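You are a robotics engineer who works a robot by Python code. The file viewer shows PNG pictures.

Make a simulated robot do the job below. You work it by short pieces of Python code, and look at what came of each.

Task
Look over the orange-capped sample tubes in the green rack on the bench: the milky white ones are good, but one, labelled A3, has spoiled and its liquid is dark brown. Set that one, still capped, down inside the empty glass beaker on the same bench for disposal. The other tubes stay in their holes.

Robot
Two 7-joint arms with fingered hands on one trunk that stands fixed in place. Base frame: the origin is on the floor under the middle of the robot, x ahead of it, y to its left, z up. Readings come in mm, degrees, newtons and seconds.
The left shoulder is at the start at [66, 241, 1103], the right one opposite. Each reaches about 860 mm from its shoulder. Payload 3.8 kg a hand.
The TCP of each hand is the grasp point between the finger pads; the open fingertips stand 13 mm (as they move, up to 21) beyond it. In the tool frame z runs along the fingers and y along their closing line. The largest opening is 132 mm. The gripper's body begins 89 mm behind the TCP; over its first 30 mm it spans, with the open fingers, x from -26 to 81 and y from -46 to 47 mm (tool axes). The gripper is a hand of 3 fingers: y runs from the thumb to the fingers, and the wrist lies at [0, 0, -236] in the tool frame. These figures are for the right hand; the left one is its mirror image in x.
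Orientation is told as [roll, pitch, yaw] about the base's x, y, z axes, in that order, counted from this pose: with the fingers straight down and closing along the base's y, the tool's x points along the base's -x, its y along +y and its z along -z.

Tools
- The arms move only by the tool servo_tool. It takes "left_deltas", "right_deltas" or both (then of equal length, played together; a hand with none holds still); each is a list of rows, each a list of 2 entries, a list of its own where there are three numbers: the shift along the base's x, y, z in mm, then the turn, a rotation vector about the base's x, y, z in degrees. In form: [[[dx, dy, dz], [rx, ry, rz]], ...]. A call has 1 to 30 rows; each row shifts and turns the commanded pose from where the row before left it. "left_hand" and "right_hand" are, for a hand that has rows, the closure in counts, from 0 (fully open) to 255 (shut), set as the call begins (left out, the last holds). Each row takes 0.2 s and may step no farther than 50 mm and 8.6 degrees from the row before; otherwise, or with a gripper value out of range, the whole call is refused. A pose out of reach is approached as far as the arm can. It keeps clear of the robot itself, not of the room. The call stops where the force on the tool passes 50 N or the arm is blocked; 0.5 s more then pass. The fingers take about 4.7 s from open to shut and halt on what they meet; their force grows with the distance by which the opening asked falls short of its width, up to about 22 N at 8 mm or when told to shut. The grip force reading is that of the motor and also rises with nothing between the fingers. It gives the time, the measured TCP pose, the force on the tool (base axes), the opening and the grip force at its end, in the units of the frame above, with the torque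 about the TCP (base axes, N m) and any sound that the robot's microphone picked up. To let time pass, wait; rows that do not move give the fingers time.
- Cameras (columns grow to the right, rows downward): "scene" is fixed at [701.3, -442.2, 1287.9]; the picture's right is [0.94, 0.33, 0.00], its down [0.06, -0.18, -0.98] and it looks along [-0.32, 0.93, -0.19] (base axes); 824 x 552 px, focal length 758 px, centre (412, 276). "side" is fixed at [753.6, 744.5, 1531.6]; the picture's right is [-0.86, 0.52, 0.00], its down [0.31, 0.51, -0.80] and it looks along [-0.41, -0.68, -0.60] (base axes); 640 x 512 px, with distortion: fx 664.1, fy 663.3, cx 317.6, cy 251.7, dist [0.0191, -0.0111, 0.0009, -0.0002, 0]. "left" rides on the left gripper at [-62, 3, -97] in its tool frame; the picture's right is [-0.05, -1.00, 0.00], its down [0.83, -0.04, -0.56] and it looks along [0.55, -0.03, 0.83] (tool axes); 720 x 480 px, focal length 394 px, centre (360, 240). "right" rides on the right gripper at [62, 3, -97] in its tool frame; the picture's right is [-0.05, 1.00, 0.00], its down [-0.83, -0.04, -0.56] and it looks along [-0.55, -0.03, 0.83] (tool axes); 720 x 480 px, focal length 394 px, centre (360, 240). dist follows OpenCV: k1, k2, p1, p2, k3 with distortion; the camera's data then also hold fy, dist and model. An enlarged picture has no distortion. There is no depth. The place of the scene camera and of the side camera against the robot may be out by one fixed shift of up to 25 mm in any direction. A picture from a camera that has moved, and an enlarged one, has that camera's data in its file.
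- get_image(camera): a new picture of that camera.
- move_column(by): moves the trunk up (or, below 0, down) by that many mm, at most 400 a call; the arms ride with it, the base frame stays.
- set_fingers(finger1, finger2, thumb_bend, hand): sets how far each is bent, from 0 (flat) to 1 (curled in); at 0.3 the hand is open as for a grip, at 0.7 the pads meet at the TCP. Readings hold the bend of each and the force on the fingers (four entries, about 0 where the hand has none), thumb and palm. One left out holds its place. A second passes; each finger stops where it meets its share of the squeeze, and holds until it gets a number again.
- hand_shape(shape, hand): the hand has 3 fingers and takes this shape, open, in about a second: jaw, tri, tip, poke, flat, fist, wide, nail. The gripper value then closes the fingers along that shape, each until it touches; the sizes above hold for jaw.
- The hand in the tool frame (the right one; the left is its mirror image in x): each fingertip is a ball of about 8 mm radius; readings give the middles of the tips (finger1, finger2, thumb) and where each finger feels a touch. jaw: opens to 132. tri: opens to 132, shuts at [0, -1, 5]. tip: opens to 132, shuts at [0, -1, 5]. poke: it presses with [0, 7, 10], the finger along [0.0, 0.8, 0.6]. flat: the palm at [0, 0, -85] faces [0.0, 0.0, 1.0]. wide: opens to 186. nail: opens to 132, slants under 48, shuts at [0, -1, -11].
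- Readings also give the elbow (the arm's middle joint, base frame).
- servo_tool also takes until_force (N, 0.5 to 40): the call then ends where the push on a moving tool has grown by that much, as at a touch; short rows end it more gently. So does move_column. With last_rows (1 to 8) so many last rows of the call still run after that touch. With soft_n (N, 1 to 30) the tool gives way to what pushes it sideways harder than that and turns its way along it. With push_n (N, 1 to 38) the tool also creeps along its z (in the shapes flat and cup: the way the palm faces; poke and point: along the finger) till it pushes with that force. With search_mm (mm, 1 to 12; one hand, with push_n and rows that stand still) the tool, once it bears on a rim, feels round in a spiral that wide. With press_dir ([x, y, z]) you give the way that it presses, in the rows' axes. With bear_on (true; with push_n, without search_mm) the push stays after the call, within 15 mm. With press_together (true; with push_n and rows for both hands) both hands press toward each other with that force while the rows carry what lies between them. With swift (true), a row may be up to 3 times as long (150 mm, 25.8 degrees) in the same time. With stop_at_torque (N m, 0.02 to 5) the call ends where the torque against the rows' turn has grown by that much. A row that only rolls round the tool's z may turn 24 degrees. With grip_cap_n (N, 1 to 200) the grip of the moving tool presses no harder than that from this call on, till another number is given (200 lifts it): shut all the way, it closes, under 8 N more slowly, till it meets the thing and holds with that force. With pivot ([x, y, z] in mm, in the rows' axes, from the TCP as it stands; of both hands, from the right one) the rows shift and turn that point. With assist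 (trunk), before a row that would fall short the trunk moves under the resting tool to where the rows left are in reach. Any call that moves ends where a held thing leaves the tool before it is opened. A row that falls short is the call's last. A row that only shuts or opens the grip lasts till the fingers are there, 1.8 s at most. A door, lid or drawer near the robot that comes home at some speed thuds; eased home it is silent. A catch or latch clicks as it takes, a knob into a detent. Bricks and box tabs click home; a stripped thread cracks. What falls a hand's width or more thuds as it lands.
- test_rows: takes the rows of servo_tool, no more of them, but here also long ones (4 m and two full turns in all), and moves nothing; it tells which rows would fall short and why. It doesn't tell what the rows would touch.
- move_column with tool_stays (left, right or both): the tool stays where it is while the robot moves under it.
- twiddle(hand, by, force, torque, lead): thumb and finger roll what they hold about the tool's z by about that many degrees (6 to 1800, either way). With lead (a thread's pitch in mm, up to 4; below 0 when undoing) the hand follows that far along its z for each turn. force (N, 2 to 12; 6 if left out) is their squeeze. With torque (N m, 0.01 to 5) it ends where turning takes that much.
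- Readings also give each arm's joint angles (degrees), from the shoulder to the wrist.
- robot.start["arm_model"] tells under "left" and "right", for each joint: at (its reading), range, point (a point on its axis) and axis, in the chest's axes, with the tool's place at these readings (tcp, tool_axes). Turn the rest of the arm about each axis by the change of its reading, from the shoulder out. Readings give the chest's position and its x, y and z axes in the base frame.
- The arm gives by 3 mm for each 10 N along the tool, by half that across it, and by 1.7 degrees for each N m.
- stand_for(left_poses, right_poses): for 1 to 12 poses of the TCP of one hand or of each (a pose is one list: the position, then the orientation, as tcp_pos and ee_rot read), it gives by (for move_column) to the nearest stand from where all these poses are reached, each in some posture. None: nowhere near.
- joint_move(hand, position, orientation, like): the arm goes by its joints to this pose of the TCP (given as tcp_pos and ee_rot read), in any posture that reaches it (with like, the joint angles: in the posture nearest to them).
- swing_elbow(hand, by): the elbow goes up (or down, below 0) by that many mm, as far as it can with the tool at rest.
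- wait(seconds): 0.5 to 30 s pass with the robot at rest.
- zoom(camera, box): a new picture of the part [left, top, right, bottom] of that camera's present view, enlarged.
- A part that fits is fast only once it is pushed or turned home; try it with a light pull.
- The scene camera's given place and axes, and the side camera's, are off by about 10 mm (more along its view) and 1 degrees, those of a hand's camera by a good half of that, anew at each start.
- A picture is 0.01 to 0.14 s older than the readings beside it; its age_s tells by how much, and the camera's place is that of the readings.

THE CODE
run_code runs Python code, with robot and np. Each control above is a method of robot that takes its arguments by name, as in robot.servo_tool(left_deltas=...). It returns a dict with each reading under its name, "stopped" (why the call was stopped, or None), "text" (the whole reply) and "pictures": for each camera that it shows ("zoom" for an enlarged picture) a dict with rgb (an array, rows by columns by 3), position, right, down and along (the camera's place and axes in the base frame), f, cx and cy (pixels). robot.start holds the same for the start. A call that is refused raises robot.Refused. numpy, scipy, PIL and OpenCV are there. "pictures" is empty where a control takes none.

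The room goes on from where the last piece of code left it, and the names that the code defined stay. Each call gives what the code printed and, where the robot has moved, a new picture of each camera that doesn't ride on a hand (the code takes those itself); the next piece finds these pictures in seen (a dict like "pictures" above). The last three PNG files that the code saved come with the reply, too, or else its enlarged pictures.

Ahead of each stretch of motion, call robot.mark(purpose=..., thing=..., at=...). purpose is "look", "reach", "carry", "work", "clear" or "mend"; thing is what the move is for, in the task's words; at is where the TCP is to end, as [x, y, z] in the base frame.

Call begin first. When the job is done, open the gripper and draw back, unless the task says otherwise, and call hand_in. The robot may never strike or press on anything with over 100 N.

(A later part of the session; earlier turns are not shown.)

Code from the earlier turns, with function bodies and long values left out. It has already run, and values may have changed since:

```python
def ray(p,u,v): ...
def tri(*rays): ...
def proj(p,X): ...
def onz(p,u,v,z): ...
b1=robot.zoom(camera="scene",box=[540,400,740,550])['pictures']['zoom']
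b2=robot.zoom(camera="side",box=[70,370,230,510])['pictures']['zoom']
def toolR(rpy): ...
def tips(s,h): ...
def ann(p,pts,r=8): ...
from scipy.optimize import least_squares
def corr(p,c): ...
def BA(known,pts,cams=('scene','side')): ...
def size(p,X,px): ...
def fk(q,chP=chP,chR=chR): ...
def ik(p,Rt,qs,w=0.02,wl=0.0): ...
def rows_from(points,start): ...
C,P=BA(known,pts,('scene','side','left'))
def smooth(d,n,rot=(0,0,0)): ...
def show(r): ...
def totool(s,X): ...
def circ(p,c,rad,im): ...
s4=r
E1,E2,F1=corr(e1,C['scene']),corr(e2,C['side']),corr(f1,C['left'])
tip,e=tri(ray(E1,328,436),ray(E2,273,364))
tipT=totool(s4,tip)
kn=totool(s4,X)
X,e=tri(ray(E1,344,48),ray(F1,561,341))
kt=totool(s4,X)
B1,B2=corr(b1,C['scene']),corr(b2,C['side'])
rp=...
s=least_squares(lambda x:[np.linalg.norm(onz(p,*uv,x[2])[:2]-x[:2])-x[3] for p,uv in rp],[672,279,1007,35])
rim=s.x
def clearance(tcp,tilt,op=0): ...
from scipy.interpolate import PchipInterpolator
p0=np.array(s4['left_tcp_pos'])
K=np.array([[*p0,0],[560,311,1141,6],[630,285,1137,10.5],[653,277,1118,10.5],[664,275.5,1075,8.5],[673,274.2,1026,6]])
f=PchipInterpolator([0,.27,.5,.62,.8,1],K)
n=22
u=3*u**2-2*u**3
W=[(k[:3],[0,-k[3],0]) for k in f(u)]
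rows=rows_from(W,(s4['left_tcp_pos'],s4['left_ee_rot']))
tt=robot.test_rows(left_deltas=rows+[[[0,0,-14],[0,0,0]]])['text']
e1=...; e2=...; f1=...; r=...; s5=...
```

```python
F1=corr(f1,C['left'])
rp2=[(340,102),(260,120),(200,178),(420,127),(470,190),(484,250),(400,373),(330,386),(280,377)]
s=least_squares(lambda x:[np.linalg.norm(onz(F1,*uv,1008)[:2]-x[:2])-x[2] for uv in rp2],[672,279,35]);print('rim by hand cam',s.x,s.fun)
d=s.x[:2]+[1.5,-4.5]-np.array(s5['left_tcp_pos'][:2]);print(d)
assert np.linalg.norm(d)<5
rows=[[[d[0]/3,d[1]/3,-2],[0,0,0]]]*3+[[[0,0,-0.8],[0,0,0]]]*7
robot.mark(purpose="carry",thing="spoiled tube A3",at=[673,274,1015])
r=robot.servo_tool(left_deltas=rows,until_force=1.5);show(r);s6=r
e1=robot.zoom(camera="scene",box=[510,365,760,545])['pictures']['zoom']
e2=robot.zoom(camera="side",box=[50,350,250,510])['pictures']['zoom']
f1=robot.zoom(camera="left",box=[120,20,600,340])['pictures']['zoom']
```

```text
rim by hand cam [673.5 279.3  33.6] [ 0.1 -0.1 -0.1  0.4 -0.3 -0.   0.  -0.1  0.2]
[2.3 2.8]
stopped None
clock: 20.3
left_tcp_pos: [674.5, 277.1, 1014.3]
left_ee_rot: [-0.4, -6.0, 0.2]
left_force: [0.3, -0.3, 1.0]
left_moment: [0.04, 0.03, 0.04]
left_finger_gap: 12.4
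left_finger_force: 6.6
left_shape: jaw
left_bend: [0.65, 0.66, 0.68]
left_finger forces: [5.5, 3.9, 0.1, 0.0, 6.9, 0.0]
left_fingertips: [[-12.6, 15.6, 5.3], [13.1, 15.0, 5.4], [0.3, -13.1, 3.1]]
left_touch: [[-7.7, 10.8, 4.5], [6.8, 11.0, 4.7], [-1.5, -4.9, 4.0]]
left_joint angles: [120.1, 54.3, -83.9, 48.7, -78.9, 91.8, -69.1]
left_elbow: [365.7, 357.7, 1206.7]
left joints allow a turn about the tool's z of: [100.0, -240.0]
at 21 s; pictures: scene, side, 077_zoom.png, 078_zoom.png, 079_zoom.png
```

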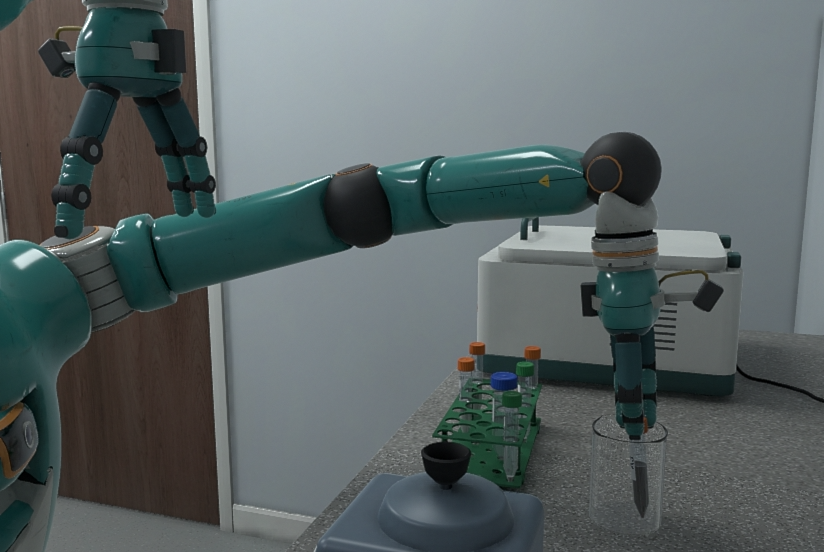

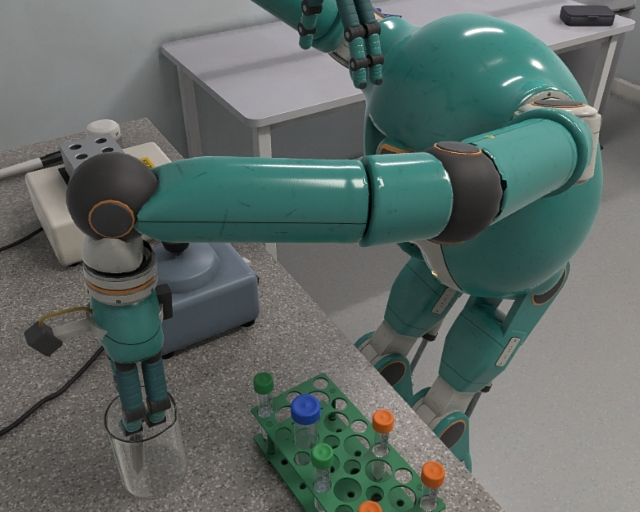

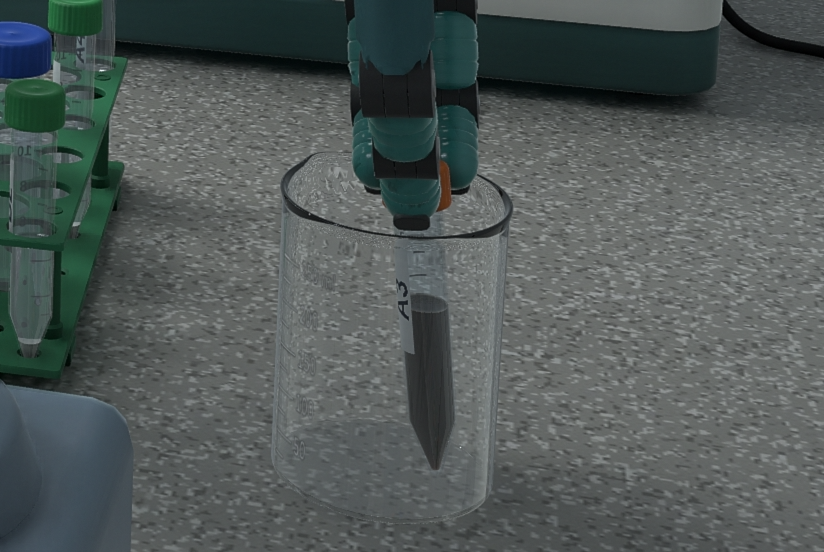

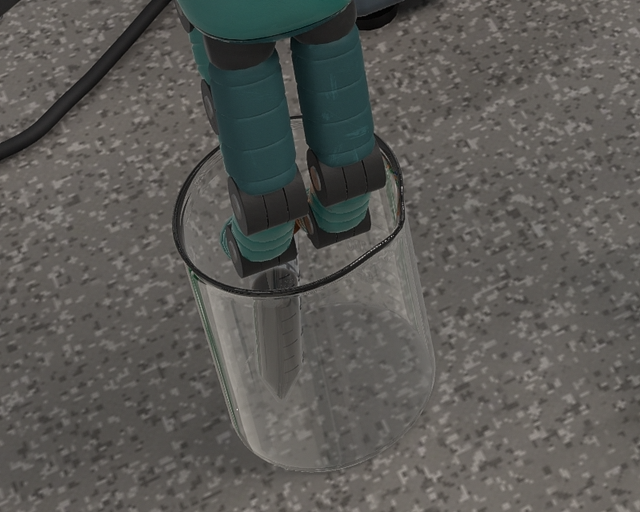

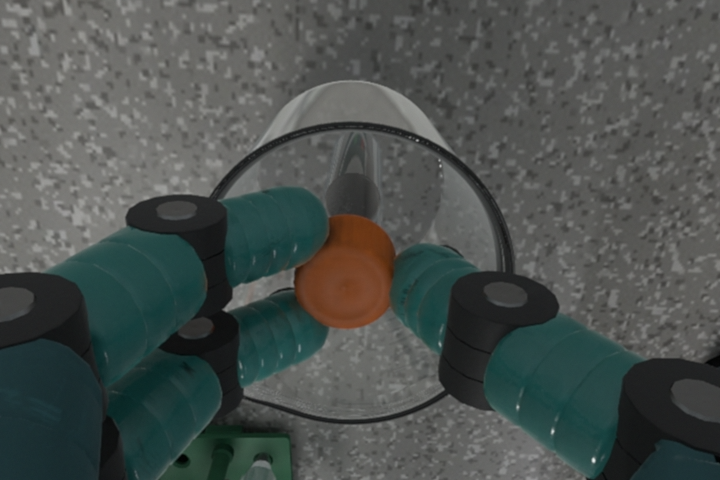

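```python
r=robot.wait(seconds=0.6);show(r)
print('tip',np.array(r['left_tcp_pos'])+toolR(r['left_ee_rot'])@tipT, tri(ray(corr(e1,C['scene']),436,472),ray(corr(e2,C['side']),281,398)))
rim=np.array([672.8,279,1008,34.2])
for op in (0,4,6,8,10): print(op,clearance(np.array(r['left_tcp_pos']),6,op))
```

```text
stopped None
clock: 21.2
left_tcp_pos: [674.4, 276.9, 1014.2]
left_ee_rot: [-0.3, -6.0, 0.1]
left_force: [-0.2, 0.1, 1.2]
left_mean force: [-0.14, -0.06, 1.46]
left_moment: [0.05, -0.01, 0.0]
left_finger_gap: 12.4
left_finger_force: 7.3
left_shape: jaw
left_bend: [0.65, 0.66, 0.68]
left_finger forces: [5.4, 4.0, 0.0, 0.1, 6.9, 0.0]
left_fingertips: [[-12.6, 15.6, 5.3], [13.1, 15.0, 5.4], [0.3, -13.1, 3.1]]
left_touch: [[-8.2, 11.6, 4.7], [6.7, 11.6, 4.7], [-1.2, -6.1, 4.3]]
left_joint angles: [120.1, 54.2, -83.9, 48.6, -78.9, 91.8, -69.1]
left_elbow: [364.8, 355.4, 1204.4]
tip [686.2 275.4 914.3] (array([689.1, 276.7, 917.5]), [0.2, 0.2])
0 [3.9 3.4 7.4]
4 [2.5 2.1 5.7]
6 [1.9 1.5 4.9]
8 [1.2 0.8 4. ]
10 [0.6 0.1 3.2]
at 21 s; pictures: scene, side
```

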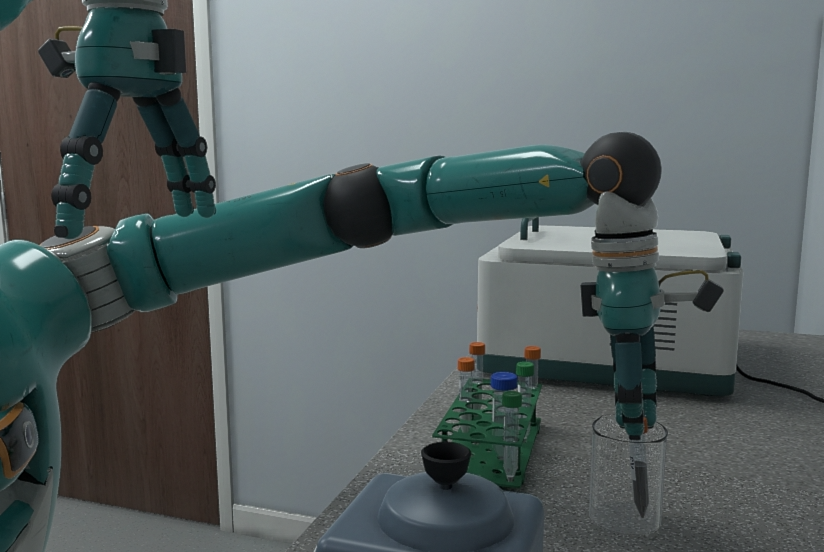

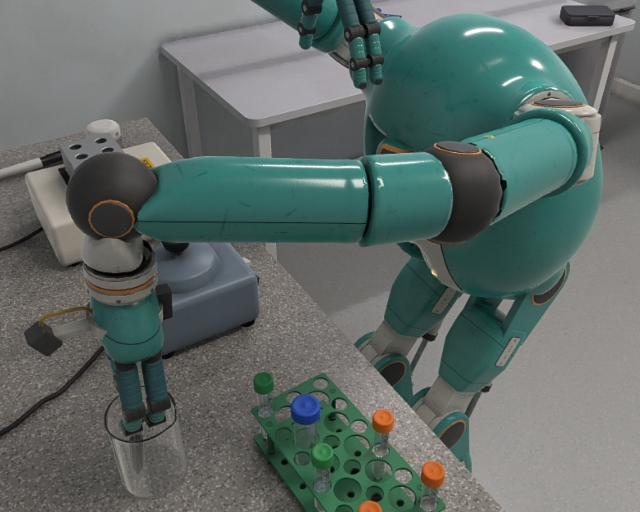

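```python
robot.mark(purpose="clear",thing="spoiled tube A3",at=[600,285,1150])
Z=[0,0,0]
r=robot.servo_tool(left_deltas=[[[0,-0.7,0.2],Z],[[0,-0.7,0.2],Z],[[0,-0.4,0.4],Z],[[0,0,1],Z],[[0,0,3],Z],[[0,0,5],Z],[[0,0,7],Z]],left_hand=215);show(r)
if max(r['left_finger forces'])<0.6 and r['stopped'] is None:
    p0=np.array(r['left_tcp_pos']);p1=p0+[0,0,80];p2=np.array([600,285,1150.])
    u=np.linspace(0,1,19)[1:];u=3*u**2-2*u**3
    W=[((1-t)**2*p0+2*t*(1-t)*p1+t*t*p2,[0,-6-4*t,0]) for t in u]
    r=robot.servo_tool(left_deltas=rows_from(W,(r['left_tcp_pos'],r['left_ee_rot'])),left_hand=0);show(r)
e1=robot.zoom(camera="scene",box=[400,325,730,550])['pictures']['zoom']
e2=robot.zoom(camera="side",box=[70,370,230,510])['pictures']['zoom']
e3=robot.zoom(camera="side",box=[240,350,460,512])['pictures']['zoom']
```

```text
stopped None
clock: 23.7
left_tcp_pos: [675.0, 273.5, 1032.5]
left_ee_rot: [-0.4, -5.9, 0.1]
left_force: [-0.3, 0.5, -0.1]
left_moment: [0.0, -0.02, 0.0]
left_finger_gap: 20.1
left_finger_force: 0.0
left_shape: jaw
left_bend: [0.64, 0.64, 0.65]
left_finger forces: [0.0, 0.0, 0.1, 0.1, 0.0, 0.0]
left_fingertips: [[-11.8, 17.6, 4.7], [11.8, 18.2, 5.1], [-0.3, -18.9, 3.8]]
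left_joint angles: [121.7, 53.3, -83.6, 46.3, -78.8, 93.7, -70.1]
left_elbow: [368.3, 347.9, 1211.3]
left joints allow a turn about the tool's z of: [100.0, -240.0]
stopped None
clock: 27.7
left_tcp_pos: [601.0, 284.1, 1148.8]
left_ee_rot: [0.2, -10.1, 0.1]
left_force: [0.0, -0.4, 0.4]
left_moment: [0.01, 0.03, 0.01]
left_finger_gap: 131.3
left_finger_force: 0.1
left_shape: jaw
left_bend: [0.3, 0.3, 0.3]
left_finger forces: [0.0, 0.0, 0.0, 0.0, 0.1, 0.0]
left_fingertips: [[-12.1, 74.0, 5.6], [11.9, 73.0, 4.4], [0.3, -75.2, 4.2]]
left_joint angles: [134.0, 67.8, -83.1, 67.5, -75.7, 101.3, -59.8]
left_elbow: [309.9, 405.9, 1268.1]
left joints allow a turn about the tool's z of: [110.0, -230.0]
at 28 s; pictures: scene, side, 085_zoom.png, 086_zoom.png, 087_zoom.png
```

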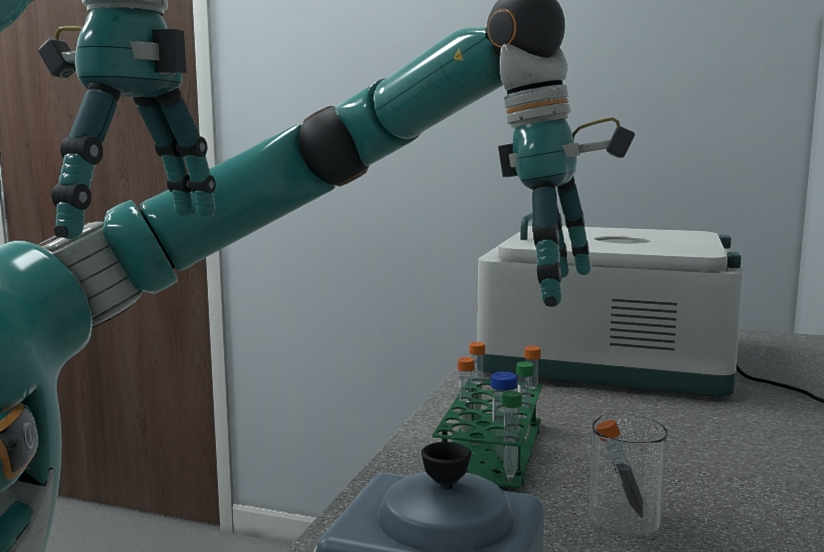

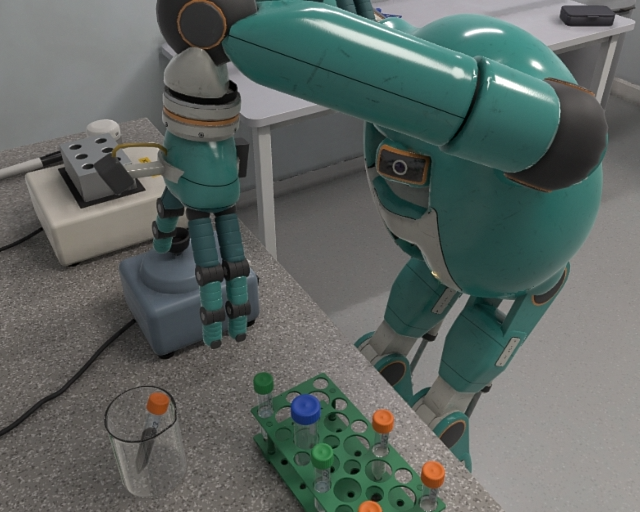

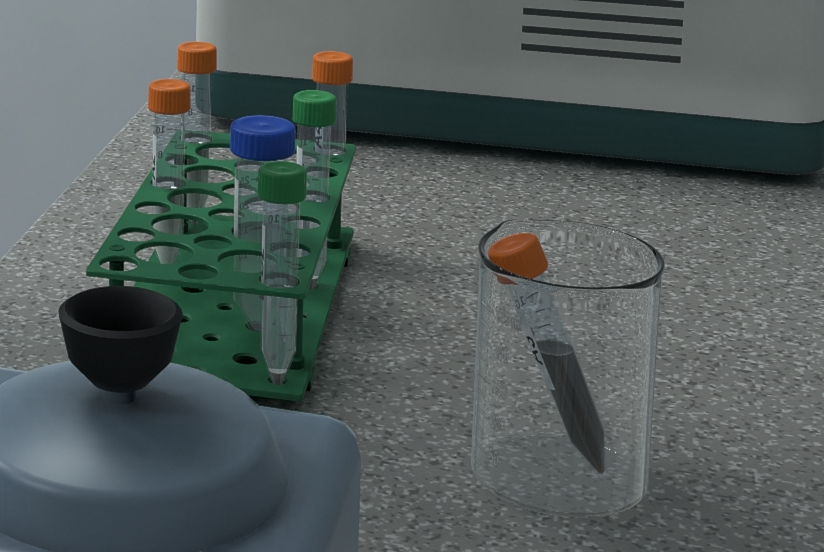

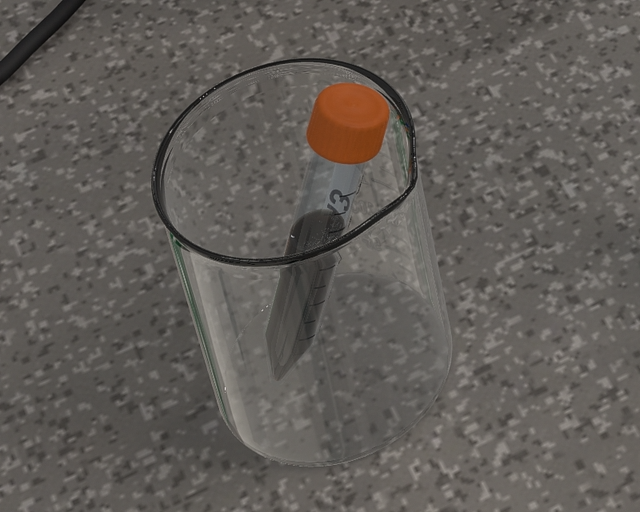

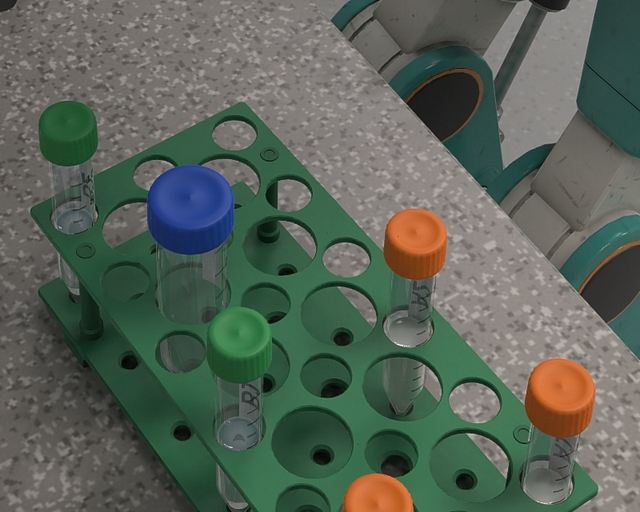

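Request:
hand_in()

```text
Handed in.
```

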